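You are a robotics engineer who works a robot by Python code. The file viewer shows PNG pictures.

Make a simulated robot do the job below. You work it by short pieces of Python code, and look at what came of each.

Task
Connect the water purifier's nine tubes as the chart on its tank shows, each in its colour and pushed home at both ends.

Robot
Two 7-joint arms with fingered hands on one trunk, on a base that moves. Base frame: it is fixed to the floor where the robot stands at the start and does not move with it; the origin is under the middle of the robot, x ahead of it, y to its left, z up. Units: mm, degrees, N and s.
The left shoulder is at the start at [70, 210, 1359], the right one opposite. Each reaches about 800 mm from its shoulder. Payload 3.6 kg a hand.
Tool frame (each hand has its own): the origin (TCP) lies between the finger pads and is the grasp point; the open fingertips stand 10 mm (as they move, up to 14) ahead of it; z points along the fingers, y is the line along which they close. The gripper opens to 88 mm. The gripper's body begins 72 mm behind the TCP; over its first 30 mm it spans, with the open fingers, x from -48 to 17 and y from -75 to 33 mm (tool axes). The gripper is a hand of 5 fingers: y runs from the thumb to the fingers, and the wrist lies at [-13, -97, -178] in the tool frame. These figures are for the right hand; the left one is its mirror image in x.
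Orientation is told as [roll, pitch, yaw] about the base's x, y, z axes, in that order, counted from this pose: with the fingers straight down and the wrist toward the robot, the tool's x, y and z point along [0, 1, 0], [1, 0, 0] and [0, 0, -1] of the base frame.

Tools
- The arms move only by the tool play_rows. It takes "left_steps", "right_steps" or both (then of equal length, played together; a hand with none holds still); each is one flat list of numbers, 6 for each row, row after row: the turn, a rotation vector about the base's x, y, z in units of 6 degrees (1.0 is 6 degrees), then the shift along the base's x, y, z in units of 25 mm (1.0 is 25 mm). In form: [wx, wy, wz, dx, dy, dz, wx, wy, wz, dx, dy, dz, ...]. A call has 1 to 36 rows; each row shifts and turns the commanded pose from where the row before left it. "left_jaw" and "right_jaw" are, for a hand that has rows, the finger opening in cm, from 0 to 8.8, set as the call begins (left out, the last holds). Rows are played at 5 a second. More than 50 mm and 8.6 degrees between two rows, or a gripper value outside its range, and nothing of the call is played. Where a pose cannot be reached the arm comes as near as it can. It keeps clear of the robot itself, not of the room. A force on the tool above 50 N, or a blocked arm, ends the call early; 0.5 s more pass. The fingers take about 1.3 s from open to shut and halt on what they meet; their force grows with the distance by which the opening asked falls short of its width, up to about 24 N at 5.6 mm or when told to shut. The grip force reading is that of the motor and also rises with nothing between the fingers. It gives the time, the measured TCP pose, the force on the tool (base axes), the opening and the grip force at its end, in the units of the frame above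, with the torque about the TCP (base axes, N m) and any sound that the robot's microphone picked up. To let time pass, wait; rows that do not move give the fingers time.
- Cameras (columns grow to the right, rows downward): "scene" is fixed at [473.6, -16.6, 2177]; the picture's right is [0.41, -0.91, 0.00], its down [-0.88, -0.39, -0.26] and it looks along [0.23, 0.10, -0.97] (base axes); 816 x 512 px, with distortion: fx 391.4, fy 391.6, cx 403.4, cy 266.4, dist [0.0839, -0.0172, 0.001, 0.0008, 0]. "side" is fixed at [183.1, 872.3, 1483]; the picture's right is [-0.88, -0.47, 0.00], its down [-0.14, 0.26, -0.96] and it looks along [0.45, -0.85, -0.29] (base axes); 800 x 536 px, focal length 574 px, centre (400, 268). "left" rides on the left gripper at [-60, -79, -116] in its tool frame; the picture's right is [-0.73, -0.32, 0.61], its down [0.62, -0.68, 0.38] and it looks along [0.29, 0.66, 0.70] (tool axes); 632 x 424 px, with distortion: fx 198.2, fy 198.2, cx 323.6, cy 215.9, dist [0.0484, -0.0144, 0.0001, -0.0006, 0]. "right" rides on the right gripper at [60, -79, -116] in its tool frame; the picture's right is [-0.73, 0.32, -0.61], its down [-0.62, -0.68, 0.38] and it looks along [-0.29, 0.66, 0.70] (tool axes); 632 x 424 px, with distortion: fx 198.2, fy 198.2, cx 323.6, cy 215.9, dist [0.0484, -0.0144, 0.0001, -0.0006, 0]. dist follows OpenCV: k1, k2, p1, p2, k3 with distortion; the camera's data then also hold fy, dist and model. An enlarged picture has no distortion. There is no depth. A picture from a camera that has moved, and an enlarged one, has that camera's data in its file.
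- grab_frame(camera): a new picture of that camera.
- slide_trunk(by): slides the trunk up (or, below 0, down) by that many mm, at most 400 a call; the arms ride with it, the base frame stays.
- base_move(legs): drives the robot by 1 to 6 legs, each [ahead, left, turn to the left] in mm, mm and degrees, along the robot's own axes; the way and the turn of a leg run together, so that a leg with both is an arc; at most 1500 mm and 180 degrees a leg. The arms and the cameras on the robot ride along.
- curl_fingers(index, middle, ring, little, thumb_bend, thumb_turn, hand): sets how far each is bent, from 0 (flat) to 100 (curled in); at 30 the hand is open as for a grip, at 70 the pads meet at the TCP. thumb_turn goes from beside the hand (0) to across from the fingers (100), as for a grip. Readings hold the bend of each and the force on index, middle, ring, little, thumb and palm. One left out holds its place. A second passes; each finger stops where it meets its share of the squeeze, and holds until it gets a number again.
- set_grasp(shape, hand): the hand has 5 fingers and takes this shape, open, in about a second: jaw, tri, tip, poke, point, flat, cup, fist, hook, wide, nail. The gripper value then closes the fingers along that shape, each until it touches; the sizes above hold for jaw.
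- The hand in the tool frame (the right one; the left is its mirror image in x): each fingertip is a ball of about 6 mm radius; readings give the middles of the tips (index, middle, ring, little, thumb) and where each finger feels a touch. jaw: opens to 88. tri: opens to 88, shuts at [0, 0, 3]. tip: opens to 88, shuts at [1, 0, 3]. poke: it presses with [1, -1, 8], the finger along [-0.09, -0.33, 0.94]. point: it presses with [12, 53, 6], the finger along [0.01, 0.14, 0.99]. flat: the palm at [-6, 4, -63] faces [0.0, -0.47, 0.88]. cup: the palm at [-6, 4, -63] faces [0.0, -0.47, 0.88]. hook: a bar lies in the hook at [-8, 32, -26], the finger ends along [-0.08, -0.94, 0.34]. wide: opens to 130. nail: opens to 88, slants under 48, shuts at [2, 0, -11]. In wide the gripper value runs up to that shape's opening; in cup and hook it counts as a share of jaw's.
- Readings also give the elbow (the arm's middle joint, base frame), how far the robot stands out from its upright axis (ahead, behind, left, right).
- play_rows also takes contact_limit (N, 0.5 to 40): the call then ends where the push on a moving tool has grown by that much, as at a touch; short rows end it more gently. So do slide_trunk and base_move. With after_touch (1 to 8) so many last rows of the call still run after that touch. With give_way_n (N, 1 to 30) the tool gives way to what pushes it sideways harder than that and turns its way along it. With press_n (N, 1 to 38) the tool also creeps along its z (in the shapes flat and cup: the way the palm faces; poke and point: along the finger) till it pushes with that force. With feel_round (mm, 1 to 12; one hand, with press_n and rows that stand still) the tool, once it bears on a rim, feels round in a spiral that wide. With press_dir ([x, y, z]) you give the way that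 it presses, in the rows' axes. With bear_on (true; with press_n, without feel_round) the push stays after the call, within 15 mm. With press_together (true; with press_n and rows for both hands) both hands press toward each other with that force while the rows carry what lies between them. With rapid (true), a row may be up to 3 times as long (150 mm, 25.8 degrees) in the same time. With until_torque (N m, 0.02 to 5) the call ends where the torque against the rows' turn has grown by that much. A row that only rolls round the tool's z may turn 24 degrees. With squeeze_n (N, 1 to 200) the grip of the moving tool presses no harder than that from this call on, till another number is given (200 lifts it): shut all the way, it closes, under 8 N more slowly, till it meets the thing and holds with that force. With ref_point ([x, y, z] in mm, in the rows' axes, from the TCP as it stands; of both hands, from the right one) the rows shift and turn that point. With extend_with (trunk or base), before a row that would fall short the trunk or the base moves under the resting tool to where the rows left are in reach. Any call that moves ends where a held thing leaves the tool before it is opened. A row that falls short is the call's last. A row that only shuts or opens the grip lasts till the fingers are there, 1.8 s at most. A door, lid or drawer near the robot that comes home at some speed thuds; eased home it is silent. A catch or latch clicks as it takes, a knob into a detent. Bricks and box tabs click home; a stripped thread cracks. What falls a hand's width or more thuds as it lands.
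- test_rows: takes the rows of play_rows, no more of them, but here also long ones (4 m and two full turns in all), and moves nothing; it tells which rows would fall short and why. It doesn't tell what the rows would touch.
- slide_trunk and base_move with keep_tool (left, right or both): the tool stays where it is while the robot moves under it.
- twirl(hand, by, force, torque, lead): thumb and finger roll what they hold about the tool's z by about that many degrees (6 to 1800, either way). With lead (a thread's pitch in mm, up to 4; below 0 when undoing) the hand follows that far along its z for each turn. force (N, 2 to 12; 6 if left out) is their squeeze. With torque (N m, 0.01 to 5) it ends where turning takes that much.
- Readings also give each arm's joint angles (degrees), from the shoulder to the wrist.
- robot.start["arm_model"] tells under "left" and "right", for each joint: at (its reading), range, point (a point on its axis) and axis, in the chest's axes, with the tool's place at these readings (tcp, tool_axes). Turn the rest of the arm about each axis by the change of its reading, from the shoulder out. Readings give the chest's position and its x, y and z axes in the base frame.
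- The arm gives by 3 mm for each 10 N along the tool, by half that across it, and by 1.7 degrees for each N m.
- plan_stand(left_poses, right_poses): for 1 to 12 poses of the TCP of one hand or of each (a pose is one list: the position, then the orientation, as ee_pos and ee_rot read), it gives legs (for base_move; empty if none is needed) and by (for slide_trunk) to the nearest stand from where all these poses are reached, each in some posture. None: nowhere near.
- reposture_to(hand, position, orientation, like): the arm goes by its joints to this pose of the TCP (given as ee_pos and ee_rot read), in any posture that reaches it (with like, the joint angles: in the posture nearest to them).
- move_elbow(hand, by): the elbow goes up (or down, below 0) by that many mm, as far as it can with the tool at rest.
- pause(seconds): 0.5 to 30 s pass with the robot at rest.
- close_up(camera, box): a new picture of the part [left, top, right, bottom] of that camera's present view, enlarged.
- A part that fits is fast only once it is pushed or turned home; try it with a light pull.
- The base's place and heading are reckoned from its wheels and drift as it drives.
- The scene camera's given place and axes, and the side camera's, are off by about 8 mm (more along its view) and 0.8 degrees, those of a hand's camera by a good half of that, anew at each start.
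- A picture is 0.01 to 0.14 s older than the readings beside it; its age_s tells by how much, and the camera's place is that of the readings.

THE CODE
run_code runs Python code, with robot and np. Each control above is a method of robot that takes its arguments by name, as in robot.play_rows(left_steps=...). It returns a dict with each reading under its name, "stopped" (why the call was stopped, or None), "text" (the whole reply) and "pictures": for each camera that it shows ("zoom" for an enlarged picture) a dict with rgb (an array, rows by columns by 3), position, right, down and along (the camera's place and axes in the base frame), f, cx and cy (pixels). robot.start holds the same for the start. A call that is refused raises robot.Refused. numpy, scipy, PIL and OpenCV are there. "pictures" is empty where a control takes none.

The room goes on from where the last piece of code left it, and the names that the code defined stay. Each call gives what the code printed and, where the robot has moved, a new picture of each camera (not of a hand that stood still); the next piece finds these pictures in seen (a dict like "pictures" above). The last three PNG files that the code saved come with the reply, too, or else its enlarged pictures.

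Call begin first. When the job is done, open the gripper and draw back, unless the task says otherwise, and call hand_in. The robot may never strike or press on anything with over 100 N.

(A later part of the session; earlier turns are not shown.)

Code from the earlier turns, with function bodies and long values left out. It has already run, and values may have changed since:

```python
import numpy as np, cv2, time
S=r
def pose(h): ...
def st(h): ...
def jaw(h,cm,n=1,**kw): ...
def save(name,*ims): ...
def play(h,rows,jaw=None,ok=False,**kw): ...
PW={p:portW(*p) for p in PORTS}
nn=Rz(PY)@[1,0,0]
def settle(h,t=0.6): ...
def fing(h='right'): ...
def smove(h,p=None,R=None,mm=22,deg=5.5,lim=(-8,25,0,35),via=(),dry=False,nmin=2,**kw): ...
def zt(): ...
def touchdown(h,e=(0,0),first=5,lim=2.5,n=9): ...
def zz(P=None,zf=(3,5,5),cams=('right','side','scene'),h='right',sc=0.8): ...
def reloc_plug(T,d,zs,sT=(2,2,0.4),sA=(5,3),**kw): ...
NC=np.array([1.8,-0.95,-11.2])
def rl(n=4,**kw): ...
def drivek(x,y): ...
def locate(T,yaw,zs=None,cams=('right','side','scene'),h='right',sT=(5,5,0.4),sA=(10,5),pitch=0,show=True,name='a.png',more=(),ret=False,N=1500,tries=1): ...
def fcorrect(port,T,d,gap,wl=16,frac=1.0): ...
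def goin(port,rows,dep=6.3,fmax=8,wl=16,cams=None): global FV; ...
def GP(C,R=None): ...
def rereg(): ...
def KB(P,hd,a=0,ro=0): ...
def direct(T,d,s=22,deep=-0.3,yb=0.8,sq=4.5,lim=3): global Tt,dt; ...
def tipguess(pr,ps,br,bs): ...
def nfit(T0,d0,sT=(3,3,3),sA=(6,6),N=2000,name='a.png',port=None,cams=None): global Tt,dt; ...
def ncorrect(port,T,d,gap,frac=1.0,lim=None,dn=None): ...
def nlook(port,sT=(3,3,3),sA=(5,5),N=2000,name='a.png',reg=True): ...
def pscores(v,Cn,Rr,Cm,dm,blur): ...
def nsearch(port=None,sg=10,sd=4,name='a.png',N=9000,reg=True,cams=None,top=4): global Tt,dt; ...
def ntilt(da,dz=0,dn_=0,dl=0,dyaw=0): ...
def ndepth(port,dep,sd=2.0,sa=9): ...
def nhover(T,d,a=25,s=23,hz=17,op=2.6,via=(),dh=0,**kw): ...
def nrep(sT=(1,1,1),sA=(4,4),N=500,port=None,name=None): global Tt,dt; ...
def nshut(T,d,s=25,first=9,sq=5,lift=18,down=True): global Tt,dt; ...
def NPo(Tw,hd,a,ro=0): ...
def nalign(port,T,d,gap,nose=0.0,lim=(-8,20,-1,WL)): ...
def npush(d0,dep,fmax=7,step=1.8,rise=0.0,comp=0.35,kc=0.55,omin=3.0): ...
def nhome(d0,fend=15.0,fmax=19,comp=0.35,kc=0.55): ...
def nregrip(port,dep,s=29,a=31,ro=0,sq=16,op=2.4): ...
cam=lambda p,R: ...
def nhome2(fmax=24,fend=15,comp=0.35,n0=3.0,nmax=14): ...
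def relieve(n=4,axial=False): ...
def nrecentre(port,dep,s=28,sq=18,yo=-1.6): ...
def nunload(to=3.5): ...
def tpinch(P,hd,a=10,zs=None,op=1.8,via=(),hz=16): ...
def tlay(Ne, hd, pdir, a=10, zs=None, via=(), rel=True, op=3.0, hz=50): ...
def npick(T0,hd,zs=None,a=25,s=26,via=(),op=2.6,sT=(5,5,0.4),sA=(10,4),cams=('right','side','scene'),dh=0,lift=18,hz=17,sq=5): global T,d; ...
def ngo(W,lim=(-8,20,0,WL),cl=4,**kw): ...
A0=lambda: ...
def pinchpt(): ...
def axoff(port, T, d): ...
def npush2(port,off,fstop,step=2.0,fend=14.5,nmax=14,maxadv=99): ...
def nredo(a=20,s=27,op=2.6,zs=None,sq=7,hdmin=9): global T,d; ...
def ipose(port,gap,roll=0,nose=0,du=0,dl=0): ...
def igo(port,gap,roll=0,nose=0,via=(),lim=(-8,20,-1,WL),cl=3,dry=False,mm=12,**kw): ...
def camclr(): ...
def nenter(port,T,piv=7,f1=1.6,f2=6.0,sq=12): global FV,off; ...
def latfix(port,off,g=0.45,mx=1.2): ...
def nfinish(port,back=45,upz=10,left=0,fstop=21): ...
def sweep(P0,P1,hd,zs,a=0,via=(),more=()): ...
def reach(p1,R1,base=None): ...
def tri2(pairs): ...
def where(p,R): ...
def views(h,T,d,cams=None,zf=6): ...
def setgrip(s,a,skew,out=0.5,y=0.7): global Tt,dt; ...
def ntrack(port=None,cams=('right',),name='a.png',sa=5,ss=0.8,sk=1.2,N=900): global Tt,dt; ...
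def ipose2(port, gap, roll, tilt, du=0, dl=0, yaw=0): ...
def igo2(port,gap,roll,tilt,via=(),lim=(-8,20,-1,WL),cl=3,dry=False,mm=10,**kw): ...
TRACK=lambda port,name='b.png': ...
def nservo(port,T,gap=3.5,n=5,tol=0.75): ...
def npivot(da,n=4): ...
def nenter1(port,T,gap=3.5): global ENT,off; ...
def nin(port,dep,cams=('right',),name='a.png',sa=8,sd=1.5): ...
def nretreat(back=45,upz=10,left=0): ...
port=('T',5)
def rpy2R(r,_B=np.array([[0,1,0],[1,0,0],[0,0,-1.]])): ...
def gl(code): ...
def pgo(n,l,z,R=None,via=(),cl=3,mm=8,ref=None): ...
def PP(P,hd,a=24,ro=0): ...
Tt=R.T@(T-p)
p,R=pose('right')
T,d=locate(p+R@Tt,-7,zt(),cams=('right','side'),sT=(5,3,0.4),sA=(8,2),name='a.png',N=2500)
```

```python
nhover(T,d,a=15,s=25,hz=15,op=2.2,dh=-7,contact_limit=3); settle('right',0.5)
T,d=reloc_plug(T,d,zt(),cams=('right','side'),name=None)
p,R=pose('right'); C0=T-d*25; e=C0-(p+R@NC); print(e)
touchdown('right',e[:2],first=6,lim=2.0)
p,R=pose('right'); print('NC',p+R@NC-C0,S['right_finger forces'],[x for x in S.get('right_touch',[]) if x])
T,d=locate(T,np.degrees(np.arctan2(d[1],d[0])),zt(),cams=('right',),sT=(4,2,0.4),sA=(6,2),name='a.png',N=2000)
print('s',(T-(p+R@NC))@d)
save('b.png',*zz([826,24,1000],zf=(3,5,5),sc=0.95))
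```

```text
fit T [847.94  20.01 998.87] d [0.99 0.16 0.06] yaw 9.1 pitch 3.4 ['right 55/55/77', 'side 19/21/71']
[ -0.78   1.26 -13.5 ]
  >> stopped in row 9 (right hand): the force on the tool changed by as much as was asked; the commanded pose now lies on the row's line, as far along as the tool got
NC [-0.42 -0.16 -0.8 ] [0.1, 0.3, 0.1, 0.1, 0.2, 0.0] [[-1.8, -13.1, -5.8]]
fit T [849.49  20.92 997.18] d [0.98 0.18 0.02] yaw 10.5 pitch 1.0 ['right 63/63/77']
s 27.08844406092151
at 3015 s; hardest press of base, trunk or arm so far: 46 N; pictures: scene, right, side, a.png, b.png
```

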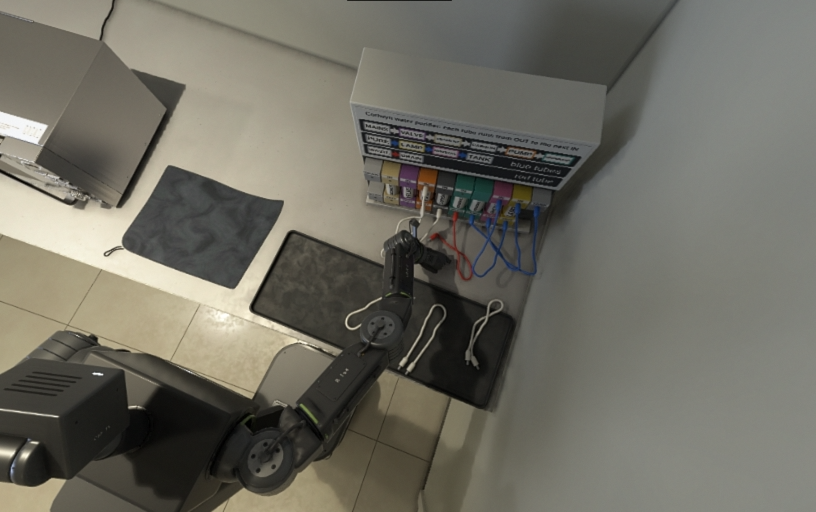

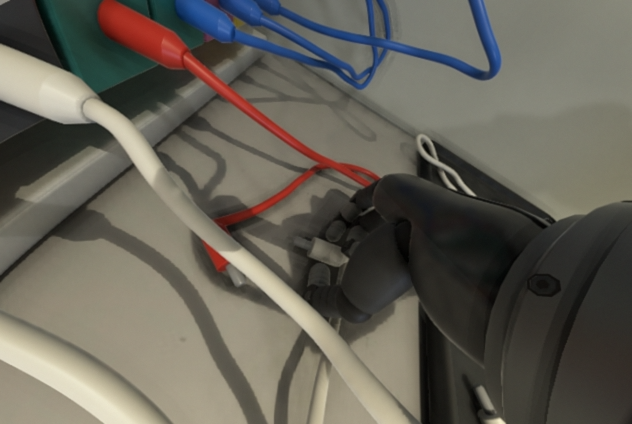

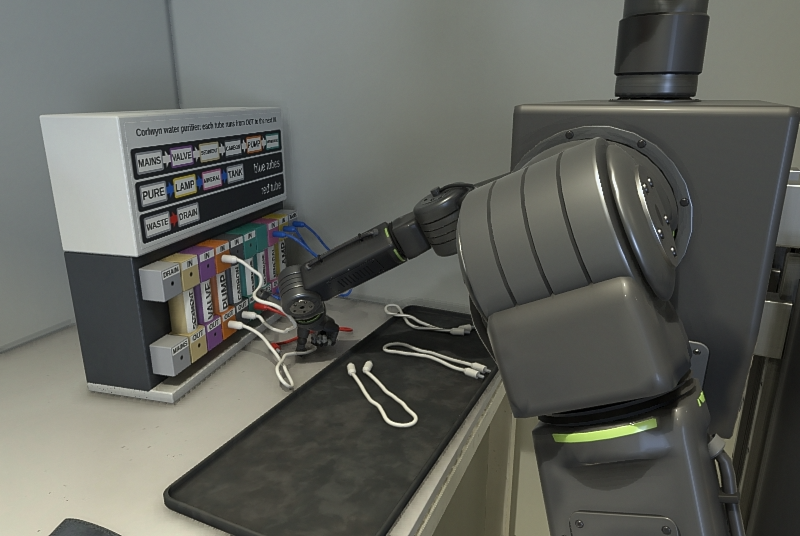

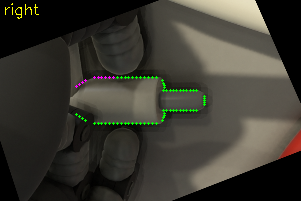

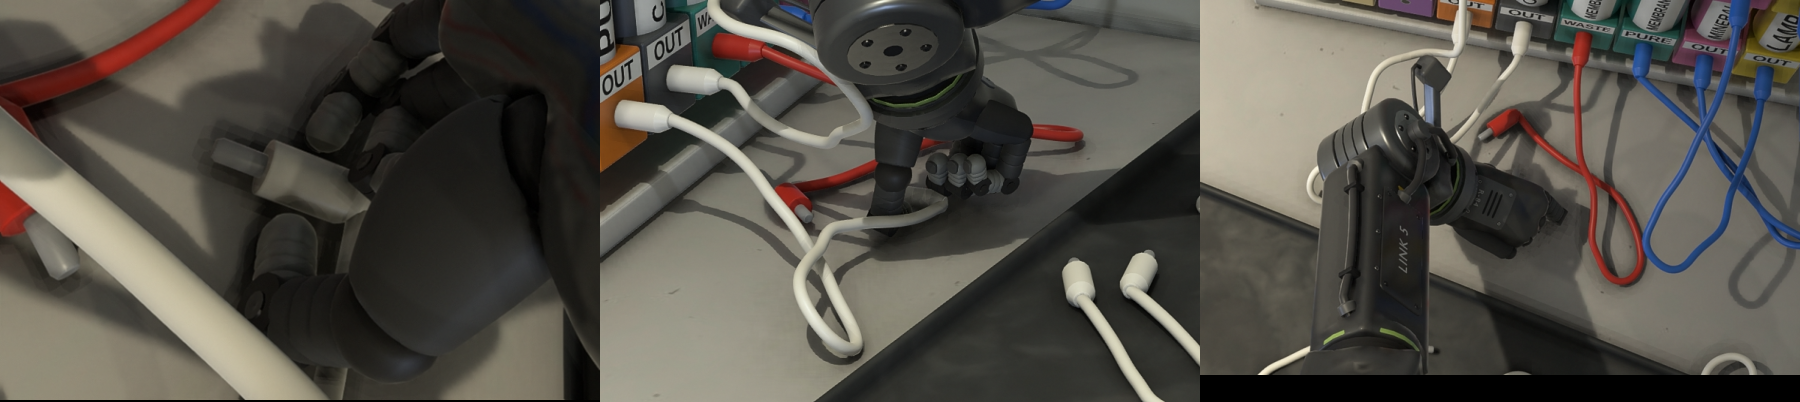

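```python
T,d=nshut(T,d,s=27,sq=7,lift=0,down=False)
play('right',[[0]*6]*3,0,squeeze_n=14); fing()
play('right',[[0,0,0,-2/25,0,6/25]]*3+[[0]*6]*2); fing()
T,d=nrep((1.5,1.5,1.5),(6,6),1200,name='a.png')
```

```text
NC-C [-0.07 -0.08 -0.13] touch [[-1.8, -13.1, -5.8]] [0.1, 0.3, 0.1, 0.1, 0.2, 0.0]
  tips [[3.6, 9.0, -11.4], [-7.3, -2.1, -49.6], [1.9, -13.1, -11.7]] touch [[1.6, 5.9, -11.3], [2.0, -9.4, -11.7]] f [7.3, 0.0, 0.0, 0.0, 8.2, 0.0] open 9.5 grip 7.0 t 3017.9
  t3017.9 s 25.7 out -0.7 y 1.3 a 13.0 skew -8.9 | I [  3.6   9.  -11.4] T [  1.9 -13.1 -11.7] I 7.3 M 0.0 T 8.2 o 9.5
  tips [[3.8, 8.2, -10.2], [-7.3, -2.1, -49.6], [2.2, -12.7, -11.9]] touch [[3.4, 6.4, -9.6], [2.5, -8.4, -11.6]] f [14.3, 0.0, 0.0, 0.1, 13.6, 0.1] open 8.3 grip 13.7 t 3018.6
  tips [[5.6, 7.6, -10.7], [-7.3, -2.1, -49.6], [0.8, -12.1, -12.3]] touch [[4.4, 4.8, -9.5], [2.2, -9.3, -11.7]] f [11.7, 0.0, 0.0, 0.0, 11.8, 0.0] open 7.0 grip 14.2 t 3019.7
  t3019.7 s 26.4 out 2.5 y 1.4 a 17.0 skew -15.7 | I [  5.6   7.6 -10.7] T [  0.8 -12.1 -12.3] I 11.7 M 0.0 T 11.8 o 7.0
at 3021 s; hardest press of base, trunk or arm so far: 46 N; pictures: scene, right, side, a.png
```

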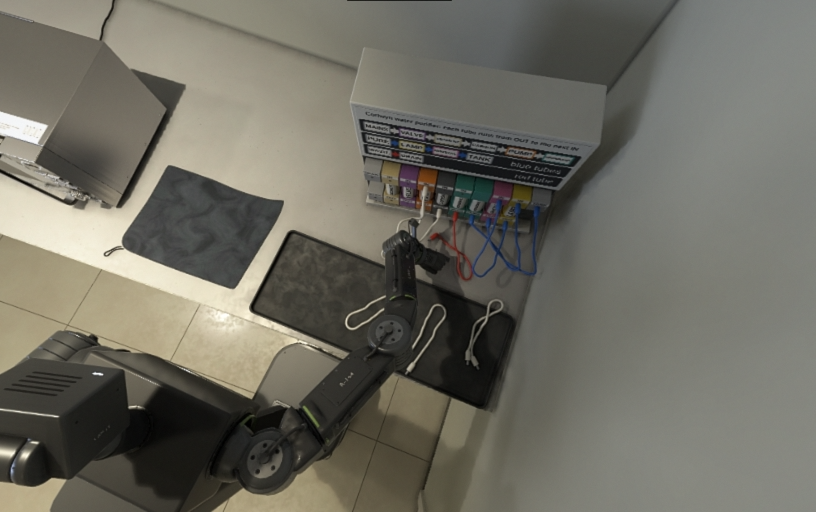

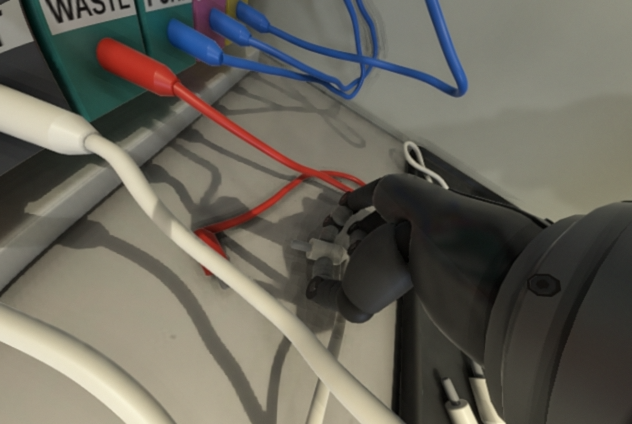

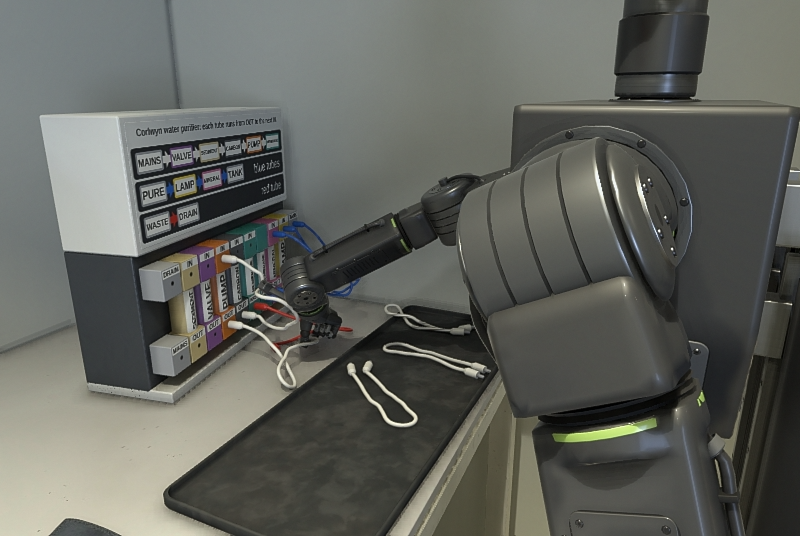

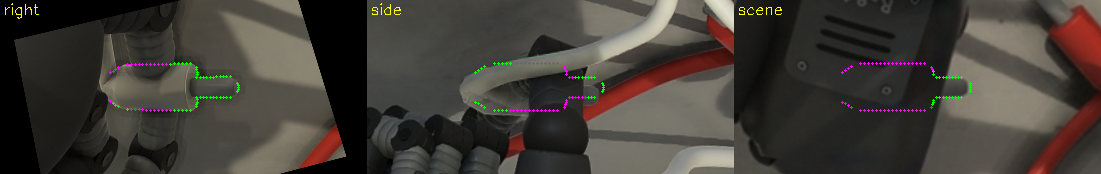

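```python
play('right',[[0]*6]*3,0,squeeze_n=9); fing()
T,d=nrep((1,1,1),(4,4),800,name='a.png')
for base in ([224,338,0],[224,300,0],[224,380,0],[200,338,0]):
    for ro in (0,-15,15):
        for gap in (30,-13):
            p1,R1=ipose2(port,gap,ro,24); print(base,ro,gap,reach(p1,R1,base))
print(where(*ipose2(port,-13,0,24)))
```

```text
tips [[2.5, 7.5, -10.2], [-7.3, -2.1, -49.6], [0.8, -12.1, -12.3]] touch [[1.6, 5.4, -10.3], [2.7, -8.7, -11.7]] f [10.3, 0.0, 0.0, 0.0, 10.3, 0.0] open 6.5 grip 10.4 t 3024.6
  t3024.6 s 27.3 out 2.6 y 1.7 a 20.3 skew -6.9 | I [  2.5   7.5 -10.2] T [  0.8 -12.1 -12.3] I 10.3 M 0.0 T 10.3 o 6.5
Traceback (most recent call last):
  File "code549", line 6, in <module>
    p1,R1=ipose2(port,gap,ro,24); print(base,ro,gap,reach(p1,R1,base))
                                                    ~~~~~^^^^^^^^^^^^
  File "code502", line 3, in reach
    Q,E,mg,W=wsols('right',p1,R1,base); k=(Q[:,5]<0)&(E[:,2]>1120)
             ~~~~~^^^^^^^^^^^^^^^^^^^^
  File "code11", line 43, in wsols
    bx,by,hd,cz=base; Rb=Rz(hd); c=np.array([bx+3,by+2,cz])
    ^^^^^^^^^^^
ValueError: not enough values to unpack (expected 4, got 3)
at 3025 s; hardest press of base, trunk or arm so far: 46 N; pictures: scene, side, a.png
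```

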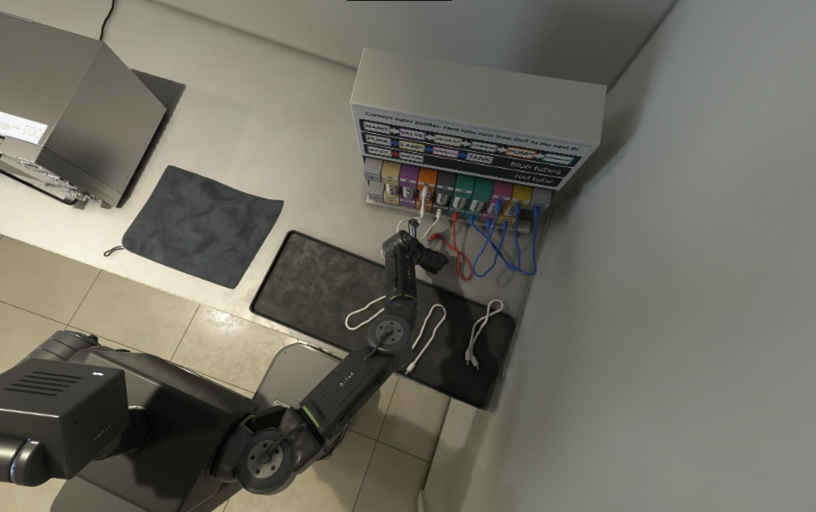

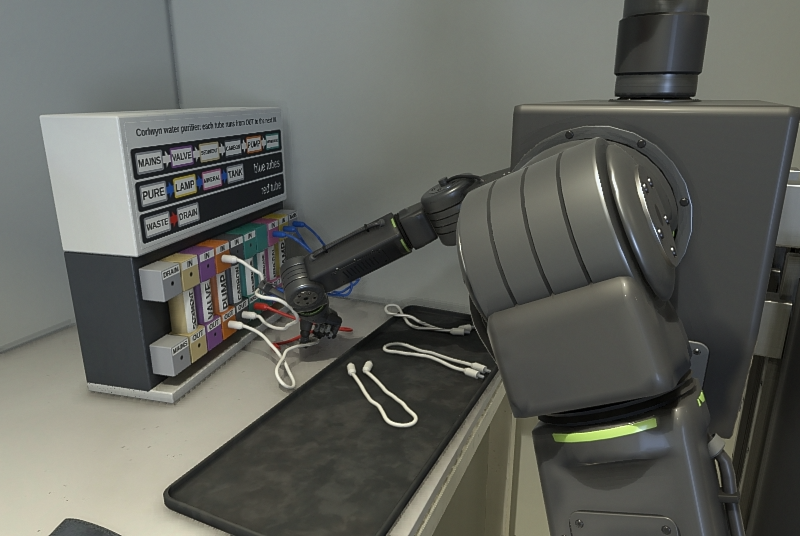

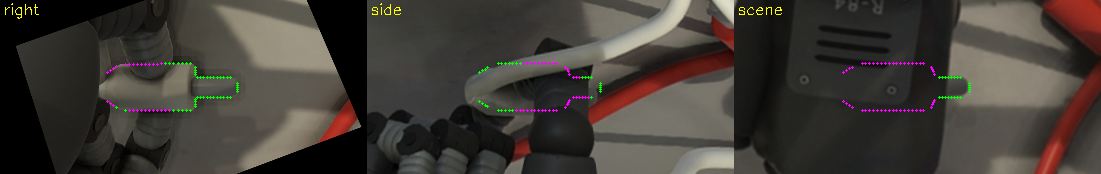

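```python
print(S['chest position'] if 'chest position' in S else [k for k in S if 'chest' in k])
ngo([(810,12,1022,8,18),(770,0,1050,9,20),(755,0,1080,10,20)],mm=14)
fing(); T,d=nrep((1,1,1),(5,5),900,name='a.png')
save('b.png',*zz([770,60,1050],zf=(1.6,3.5,3.5),sc=0.95))
```

```text
[172.3, 337.8, 1398.9]
  tips [[2.5, 7.5, -10.2], [-7.3, -2.1, -49.6], [1.6, -13.1, -10.8]] touch [[2.3, 5.2, -9.6], [1.8, -8.6, -11.3]] f [9.9, 0.1, 0.1, 0.1, 9.9, 0.0] open 6.5 grip 9.1 t 3030.5
  t3030.5 s 24.8 out 3.7 y 2.9 a 13.0 skew -6.4 | I [  2.5   7.5 -10.2] T [  1.6 -13.1 -10.8] I 9.9 M 0.1 T 9.9 o 6.5
at 3030 s; hardest press of base, trunk or arm so far: 46 N; pictures: scene, right, side, a.png, b.png
```

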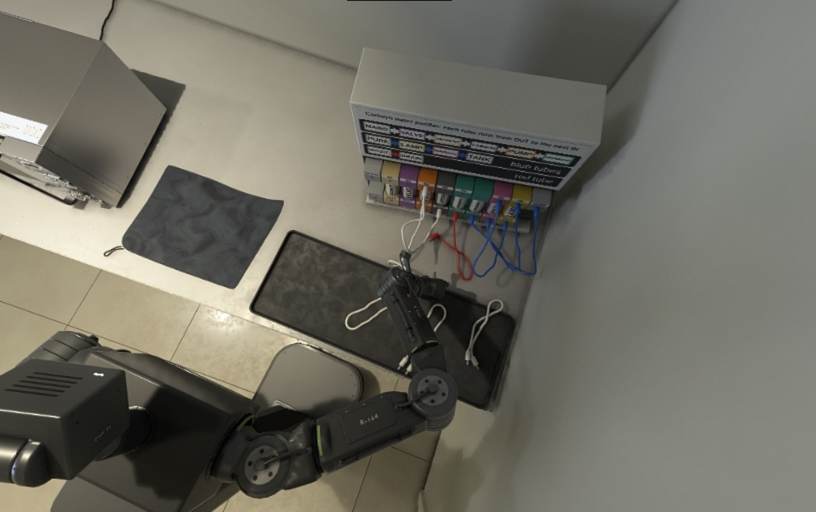

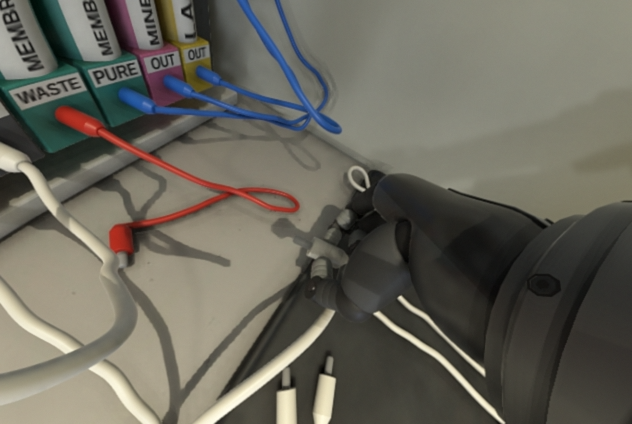

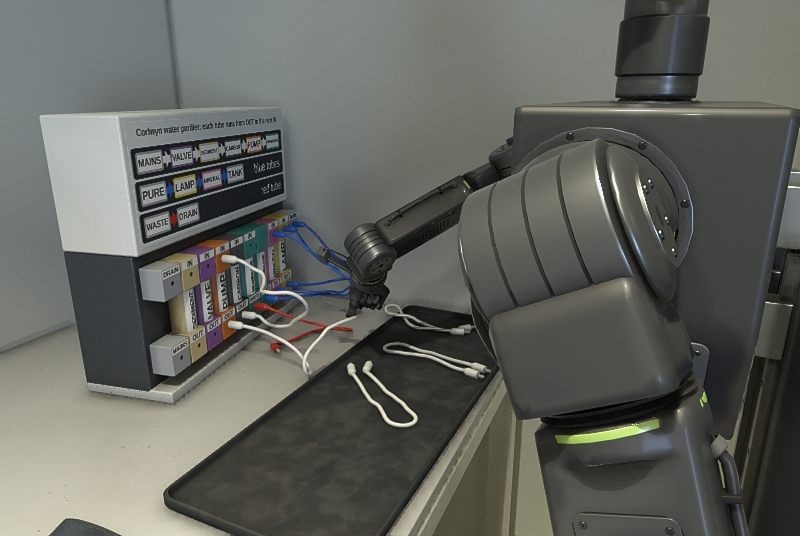

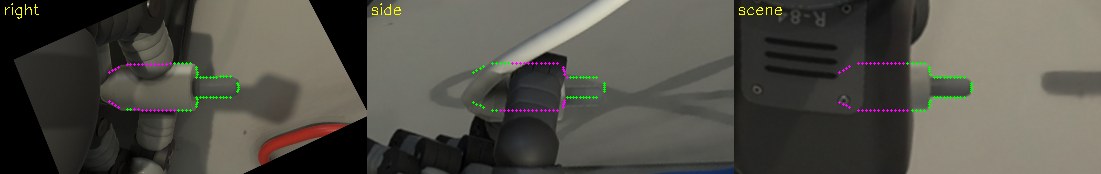

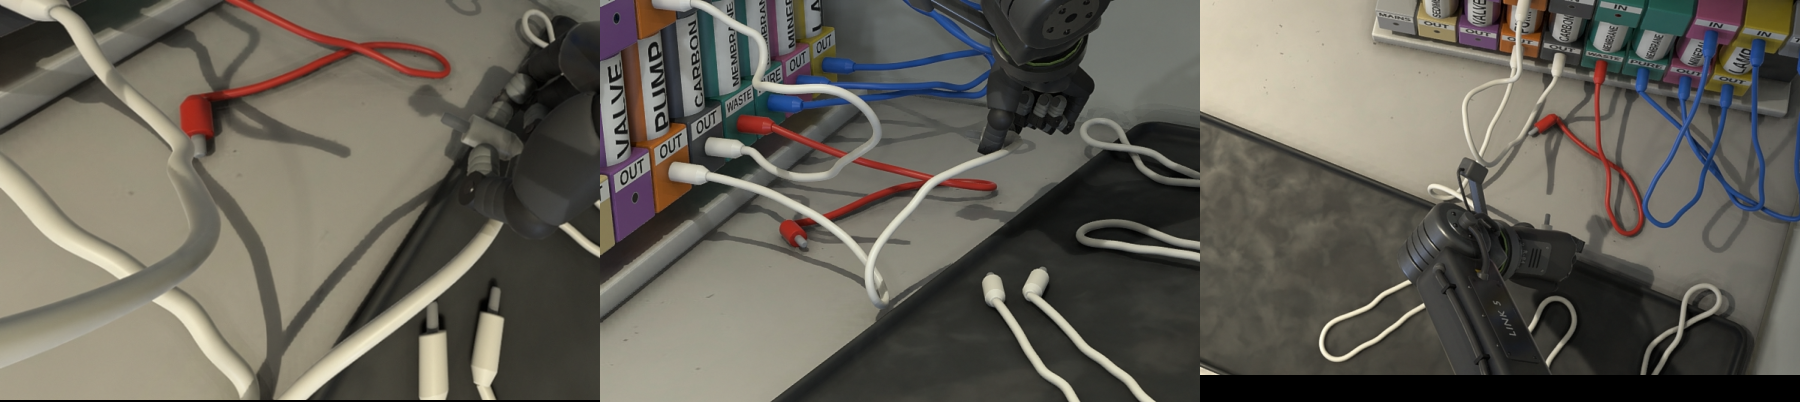

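```python
ngo([(760,5,1125,9,22),(790,-5,1165,8,23),(815,-12,1182,7,24)],mm=14)
fing(); T,d=nrep((1,1,1),(5,5),900,name='a.png')
save('b.png',*zz([810,60,1110],zf=(1.6,3,3.5),sc=0.95))
cz=S['chest position'][2]
for base in ([224,338,0,cz],[224,300,0,cz],[224,380,0,cz]):
    for ro in (0,-15,15):
        for gap in (30,-13):
            p1,R1=ipose2(port,gap,ro,24); print(base,ro,gap,reach(p1,R1,base))
print(where(*ipose2(port,-13,0,24)))
```

```text
tips [[2.5, 7.5, -10.2], [-7.3, -2.1, -49.6], [1.6, -13.1, -10.8]] touch [[2.3, 4.8, -10.2], [2.1, -9.5, -11.2]] f [9.7, 0.0, 0.1, 0.1, 9.9, 0.0] open 6.5 grip 8.8 t 3036.7
  t3036.7 s 23.8 out 2.5 y 2.7 a 11.9 skew -7.4 | I [  2.5   7.5 -10.2] T [  1.6 -13.1 -10.8] I 9.7 M 0.0 T 9.9 o 6.5
[224, 338, 0, 1398.7] 0 30 mg 14 q [105, 31, -133, 70, 70, -67, 141] E [565, -11, 1453]
[224, 338, 0, 1398.7] 0 -13 mg 16 q [99, 22, -131, 51, 76, -65, 132] E [587, 32, 1428]
[224, 338, 0, 1398.7] -15 30 mg 7 q [104, 25, -139, 71, 59, -74, 150] E [577, 14, 1448]
[224, 338, 0, 1398.7] -15 -13 mg 10 q [98, 18, -137, 53, 64, -70, 141] E [593, 52, 1421]
[224, 338, 0, 1398.7] 15 30 mg 18 q [105, 35, -129, 65, 84, -62, 130] E [556, -29, 1449]
[224, 338, 0, 1398.7] 15 -13 mg 20 q [99, 25, -127, 45, 91, -61, 119] E [583, 20, 1425]
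[224, 300, 0, 1398.7] 0 30 mg 12 q [105, 26, -133, 70, 71, -69, 145] E [574, -28, 1455]
[224, 300, 0, 1398.7] 0 -13 mg 14 q [100, 18, -132, 51, 76, -67, 135] E [592, 14, 1430]
[224, 300, 0, 1398.7] -15 30 mg 5 q [106, 19, -142, 71, 65, -74, 153] E [586, 7, 1457]
[224, 300, 0, 1398.7] -15 -13 mg 8 q [98, 13, -137, 52, 66, -73, 142] E [598, 38, 1421]
[224, 300, 0, 1398.7] 15 30 mg 17 q [105, 31, -129, 67, 84, -64, 135] E [564, -50, 1453]
[224, 300, 0, 1398.7] 15 -13 mg 18 q [99, 22, -127, 47, 90, -63, 124] E [587, -3, 1429]
[224, 380, 0, 1398.7] 0 30 mg 15 q [103, 36, -129, 68, 66, -66, 136] E [554, 7, 1441]
[224, 380, 0, 1398.7] 0 -13 mg 18 q [98, 27, -127, 49, 72, -63, 127] E [579, 53, 1419]
[224, 380, 0, 1398.7] -15 30 mg 8 q [103, 31, -135, 70, 54, -73, 146] E [566, 27, 1438]
[224, 380, 0, 1398.7] -15 -13 mg 13 q [97, 23, -133, 52, 59, -68, 137] E [586, 68, 1414]
[224, 380, 0, 1398.7] 15 30 mg 19 q [102, 39, -125, 62, 82, -62, 124] E [546, -5, 1437]
[224, 380, 0, 1398.7] 15 -13 mg 20 q [96, 28, -123, 40, 90, -61, 113] E [578, 48, 1415]
cam clr -26 col 3.32 up 256 | wrist clr 28 col 2.87 up 274 | base clr 18 col 3.76 up 221 | thumb clr 8 col 4.29 up 162
at 3037 s; hardest press of base, trunk or arm so far: 46 N; pictures: scene, right, side, a.png, b.png
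```

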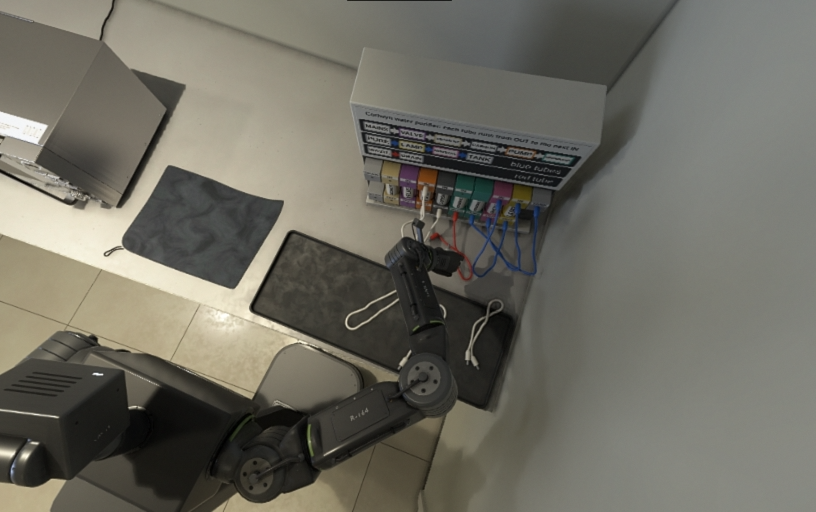

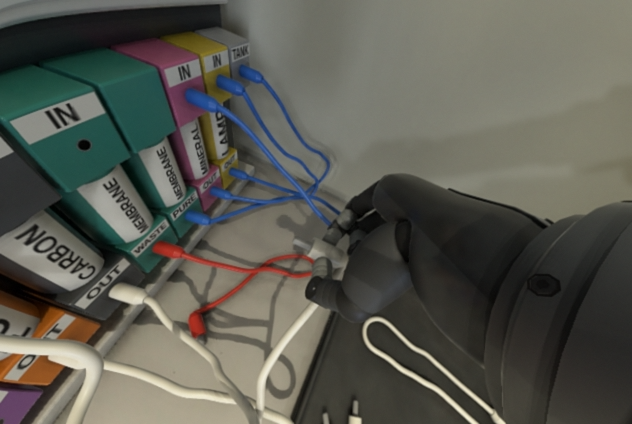

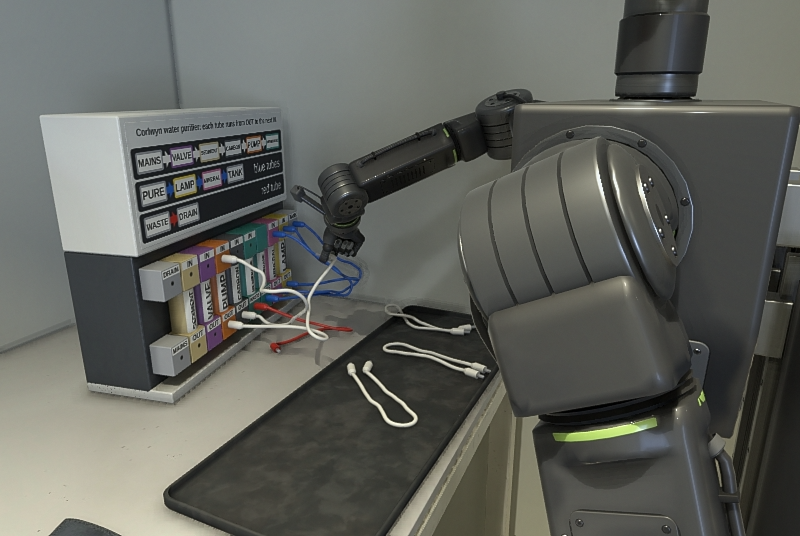

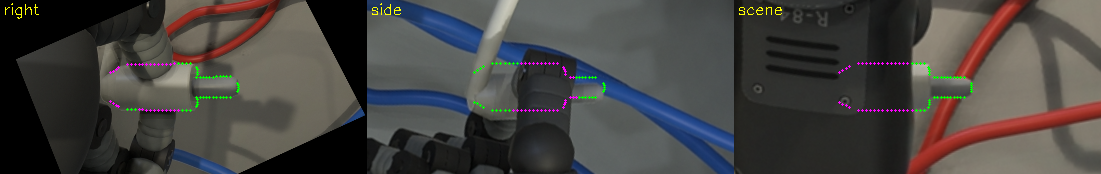

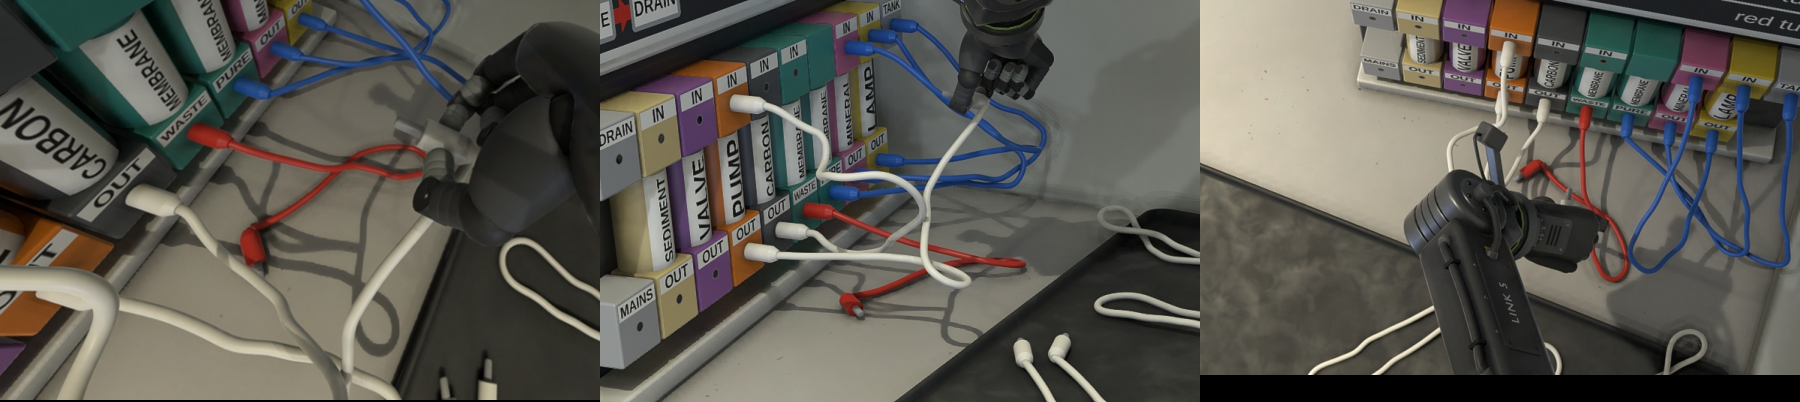

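```python
drivek(224,345); rereg(); fing(); T,d=nrep((1,1,1),(4,4),900,port=port,name='a.png')
```

```text
base [223.8, 347.8, -0.5]
right t 3038.9 p [790.8, -16.7, 1168.9] rot [24.1, 0.1, -83.1] F [-0.4, 0.1, -0.5] M [-0.01, -0.01, 0.0] open 6.5 grip 9.0 
   q [105.6, 55.2, -123.8, 104.2, 50.6, -80.2, 148.9] elbow [480.4, -102.4, 1433.9]
reloc: too few holes 1
reloc [('T5', 0.94)] change [ 0.06 -0.21  0.18  0.  ] rms 0.00
  tips [[2.5, 7.5, -10.2], [-7.3, -2.1, -49.6], [1.6, -13.1, -10.8]] touch [[2.3, 4.7, -10.2], [2.1, -9.3, -11.0]] f [9.7, 0.0, 0.2, 0.0, 9.8, 0.1] open 6.5 grip 9.0 t 3038.9
  t3038.9 s 24.1 out -0.9 y 2.2 a 14.7 skew -6.5 | I [  2.5   7.5 -10.2] T [  1.6 -13.1 -10.8] I 9.7 M 0.0 T 9.8 o 6.5
     gap 145.9 left 10.47 up -6.05 nose left 1.2 up 9.4
at 3039 s; hardest press of base, trunk or arm so far: 46 N; pictures: scene, left, side, a.png
```

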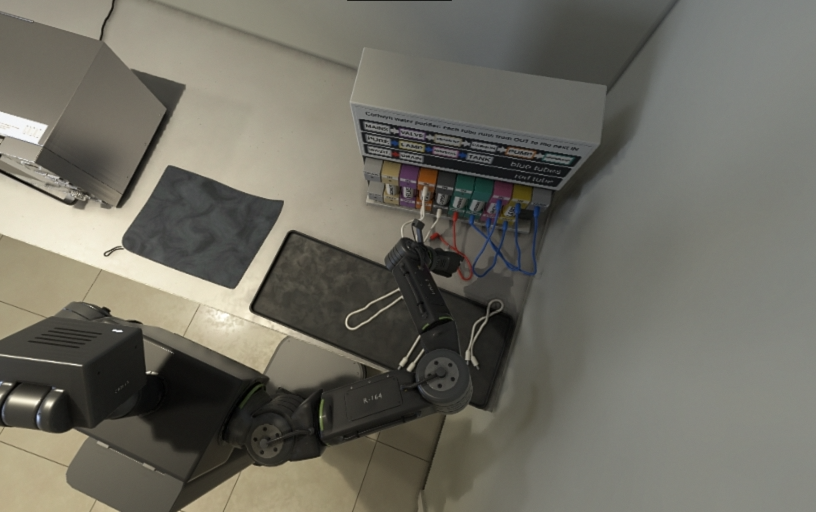

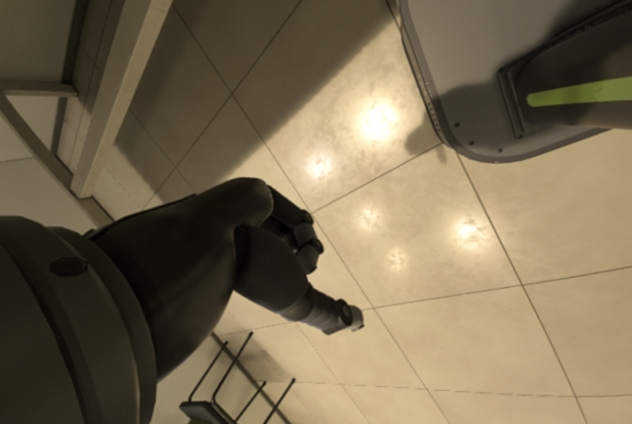

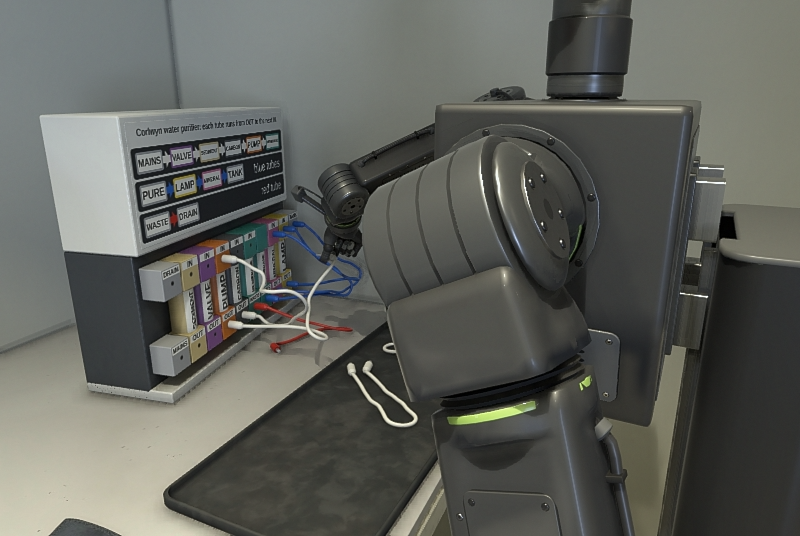

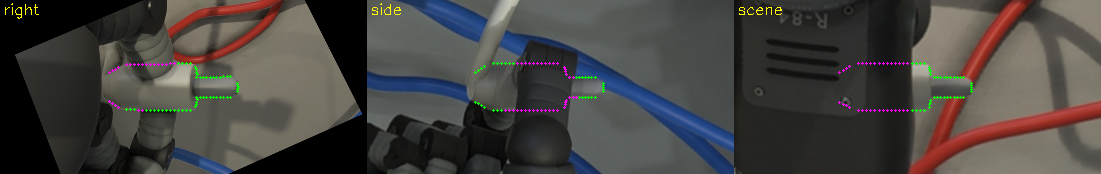

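```python
igo2(port,35,0,21,mm=12); rl(); fing(); T,d=nrep((1,1,1),(4,4),900,port=port,name='a.png'); print(camclr())
save('b.png',*zz(PW[port]-nn*40,zf=(2.5,5,5),sc=0.95))
```

```text
cam clr 16 col 3.34 up 254 | wrist clr 70 col 2.92 up 277 | base clr 62 col 3.80 up 223 | thumb clr 55 col 4.31 up 162
reloc [('T5', 0.92)] change [-0.42  0.19 -0.29 -0.  ] rms 0.00
  tips [[2.5, 7.5, -10.2], [-7.3, -2.1, -49.6], [1.6, -13.1, -10.8]] touch [[1.9, 5.2, -10.5], [1.4, -9.0, -11.2]] f [9.6, 0.0, 0.0, 0.0, 9.6, 0.1] open 6.2 grip 8.6 t 3044.5
  t3044.5 s 25.3 out -0.3 y 2.3 a 11.3 skew -5.3 | I [  2.5   7.5 -10.2] T [  1.6 -13.1 -10.8] I 9.6 M 0.0 T 9.6 o 6.2
     gap 35.7 left -1.26 up 0.39 nose left -0.8 up 9.7
47.520555360986606
at 3044 s; hardest press of base, trunk or arm so far: 46 N; pictures: scene, right, side, a.png, b.png
```

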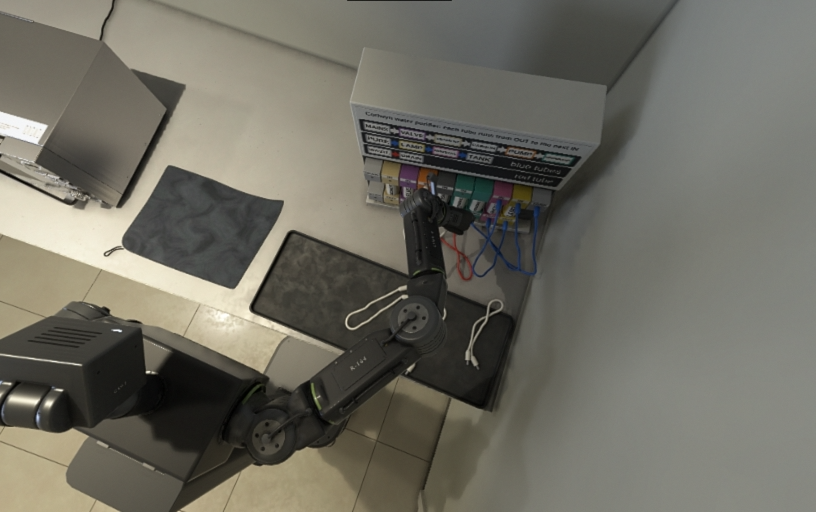

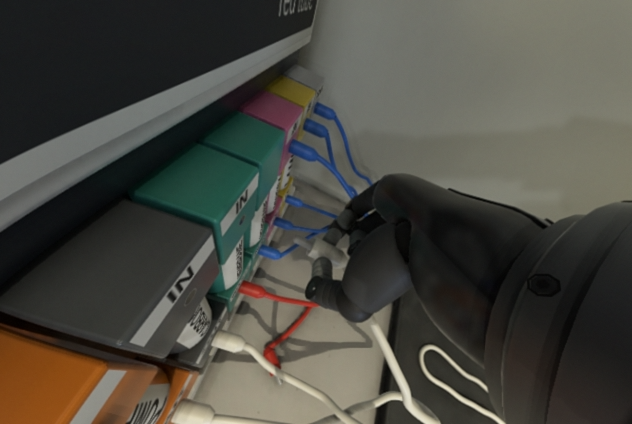

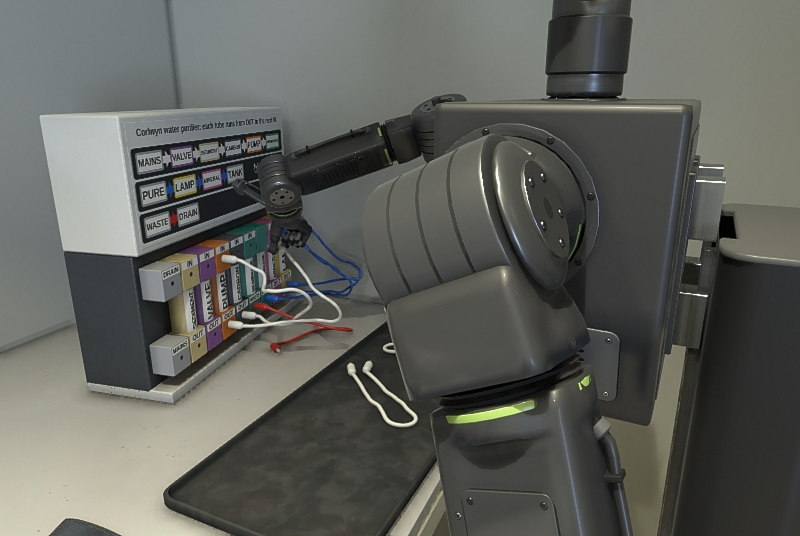

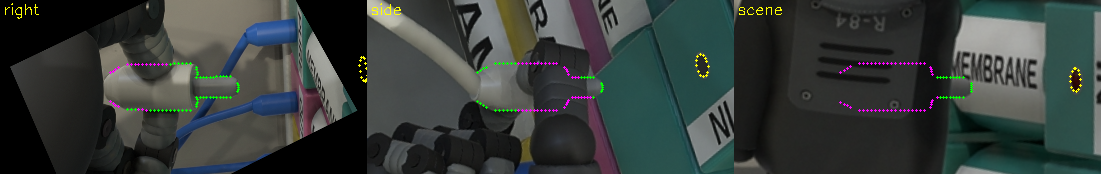

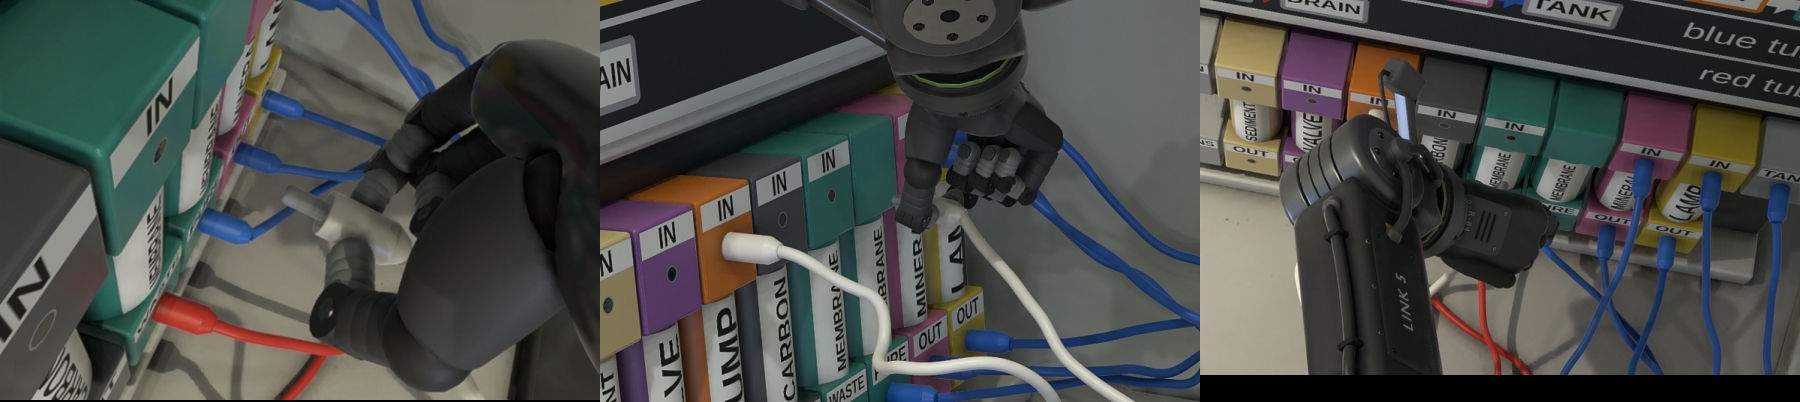

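```python
igo2(port,8,0,19,mm=8); fing()
def TRACK(port,name='b.png'): return nrep((0.7,0.7,0.7),(3,3),600,port=port,name=name)
T,d=TRACK(port,'a.png'); T,d=TRACK(port,'a.png'); print(camclr())
```

```text
cam clr -12 col 3.34 up 253 | wrist clr 41 col 2.95 up 280 | base clr 34 col 3.82 up 225 | thumb clr 28 col 4.31 up 162
  tips [[2.5, 7.5, -10.2], [-7.3, -2.1, -49.6], [1.6, -13.1, -10.8]] touch [[1.7, 5.1, -10.5], [1.7, -9.1, -11.0]] f [9.7, 0.1, 0.0, 0.1, 9.6, 0.0] open 6.2 grip 8.7 t 3046.8
  t3046.8 s 25.0 out 0.1 y 0.7 a 13.1 skew -3.7 | I [  2.5   7.5 -10.2] T [  1.6 -13.1 -10.8] I 9.7 M 0.1 T 9.6 o 6.2
     gap 6.9 left -0.21 up -0.64 nose left -1.8 up 6.0
  t3046.8 s 24.5 out -0.0 y 0.5 a 10.7 skew -5.0 | I [  2.5   7.5 -10.2] T [  1.6 -13.1 -10.8] I 9.7 M 0.1 T 9.6 o 6.2
     gap 7.5 left 0.53 up 0.48 nose left -0.5 up 8.4
15.265177299075809
at 3047 s; hardest press of base, trunk or arm so far: 46 N; pictures: scene, right, side, a.png
```

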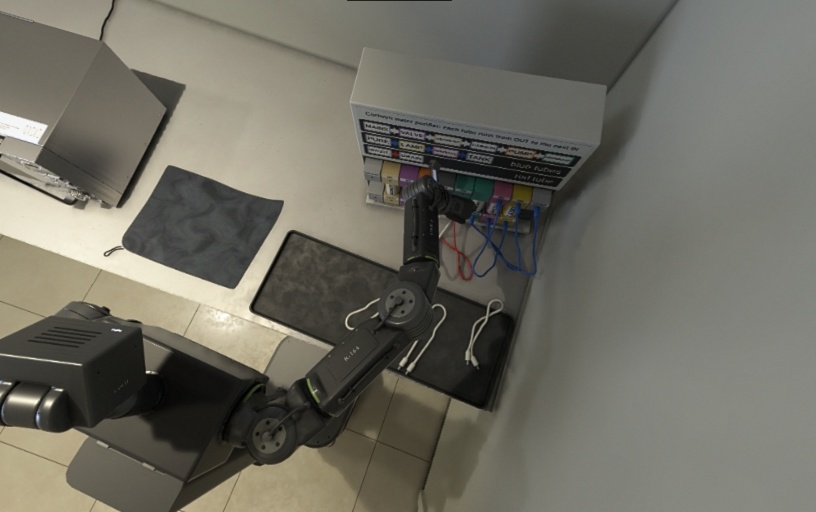

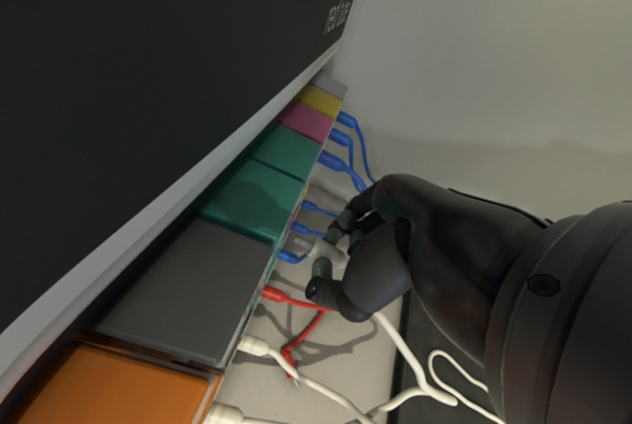

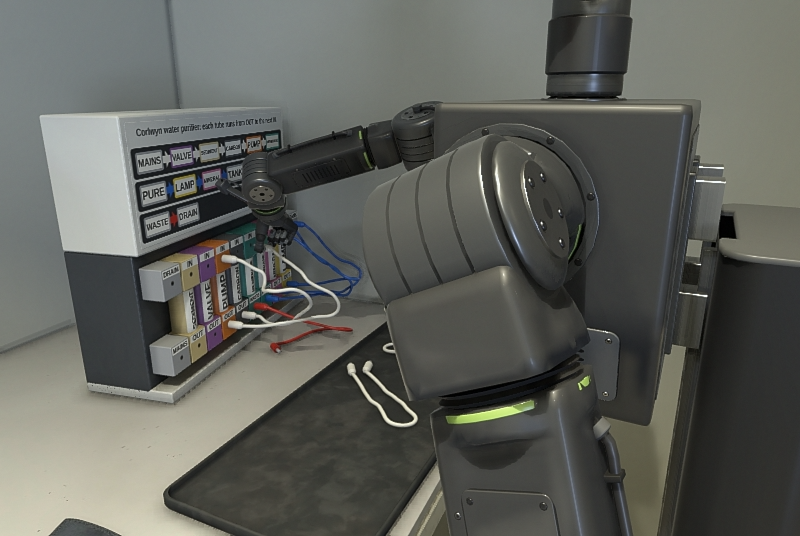

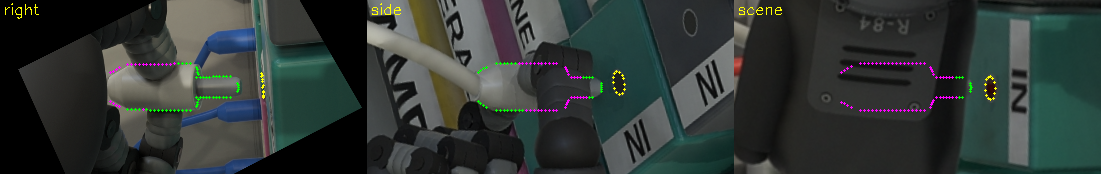

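```python
T,d=nenter(port,T,piv=8); fing()
```

```text
t3048.1 s 24.7 out 0.1 y 2.4 a 7.3 skew -6.3 | I [  2.5   7.5 -10.2] T [  1.6 -13.1 -10.8] I 9.6 M 0.0 T 9.8 o 6.2
     gap 3.1 left 0.44 up 2.28 nose left 0.9 up 11.6
  t3049.2 s 23.4 out 0.2 y 0.2 a 12.4 skew 3.4 | I [  2.5   7.5 -10.2] T [  2.9 -13.9 -11.3] I 8.9 M 0.0 T 9.1 o 6.6
     gap 6.0 left -1.87 up -0.95 nose left -8.8 up 6.5
  t3050.5 s 23.5 out -0.2 y 2.7 a 0.3 skew -4.6 | I [  2.5   7.5 -10.2] T [  2.9 -13.9 -11.3] I 9.3 M 0.0 T 9.3 o 6.6
     gap 3.6 left 0.38 up 4.34 nose left -0.6 up 18.5
  t3051.7 s 25.4 out 1.4 y 2.7 a 8.1 skew 0.3 | I [  2.5   7.5 -10.2] T [  2.9 -13.9 -11.3] I 9.2 M 0.0 T 9.3 o 6.6
     gap 1.0 left -2.89 up -1.65 nose left -5.7 up 10.8
  t3052.9 s 25.8 out 1.7 y 5.1 a 6.8 skew -6.7 | I [  2.5   7.5 -10.2] T [  1.5 -13.  -10.9] I 9.9 M 0.0 T 9.9 o 6.5
     gap 2.5 left -1.36 up -1.07 nose left 1.3 up 12.0
Traceback (most recent call last):
  File "code555", line 1, in <module>
    T,d=nenter(port,T,piv=8); fing()
        ~~~~~~^^^^^^^^^^^^^^
  File "code495", line 6, in nenter
    if np.hypot(e@ll,e[2])>1.3: raise Halt('not on the axis')
                                ^^^^^^^^^^^^^^^^^^^^^^^^^^^^^
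Halt: not on the axis
at 3053 s; hardest press of base, trunk or arm so far: 46 N; pictures: scene, side, b.png
```

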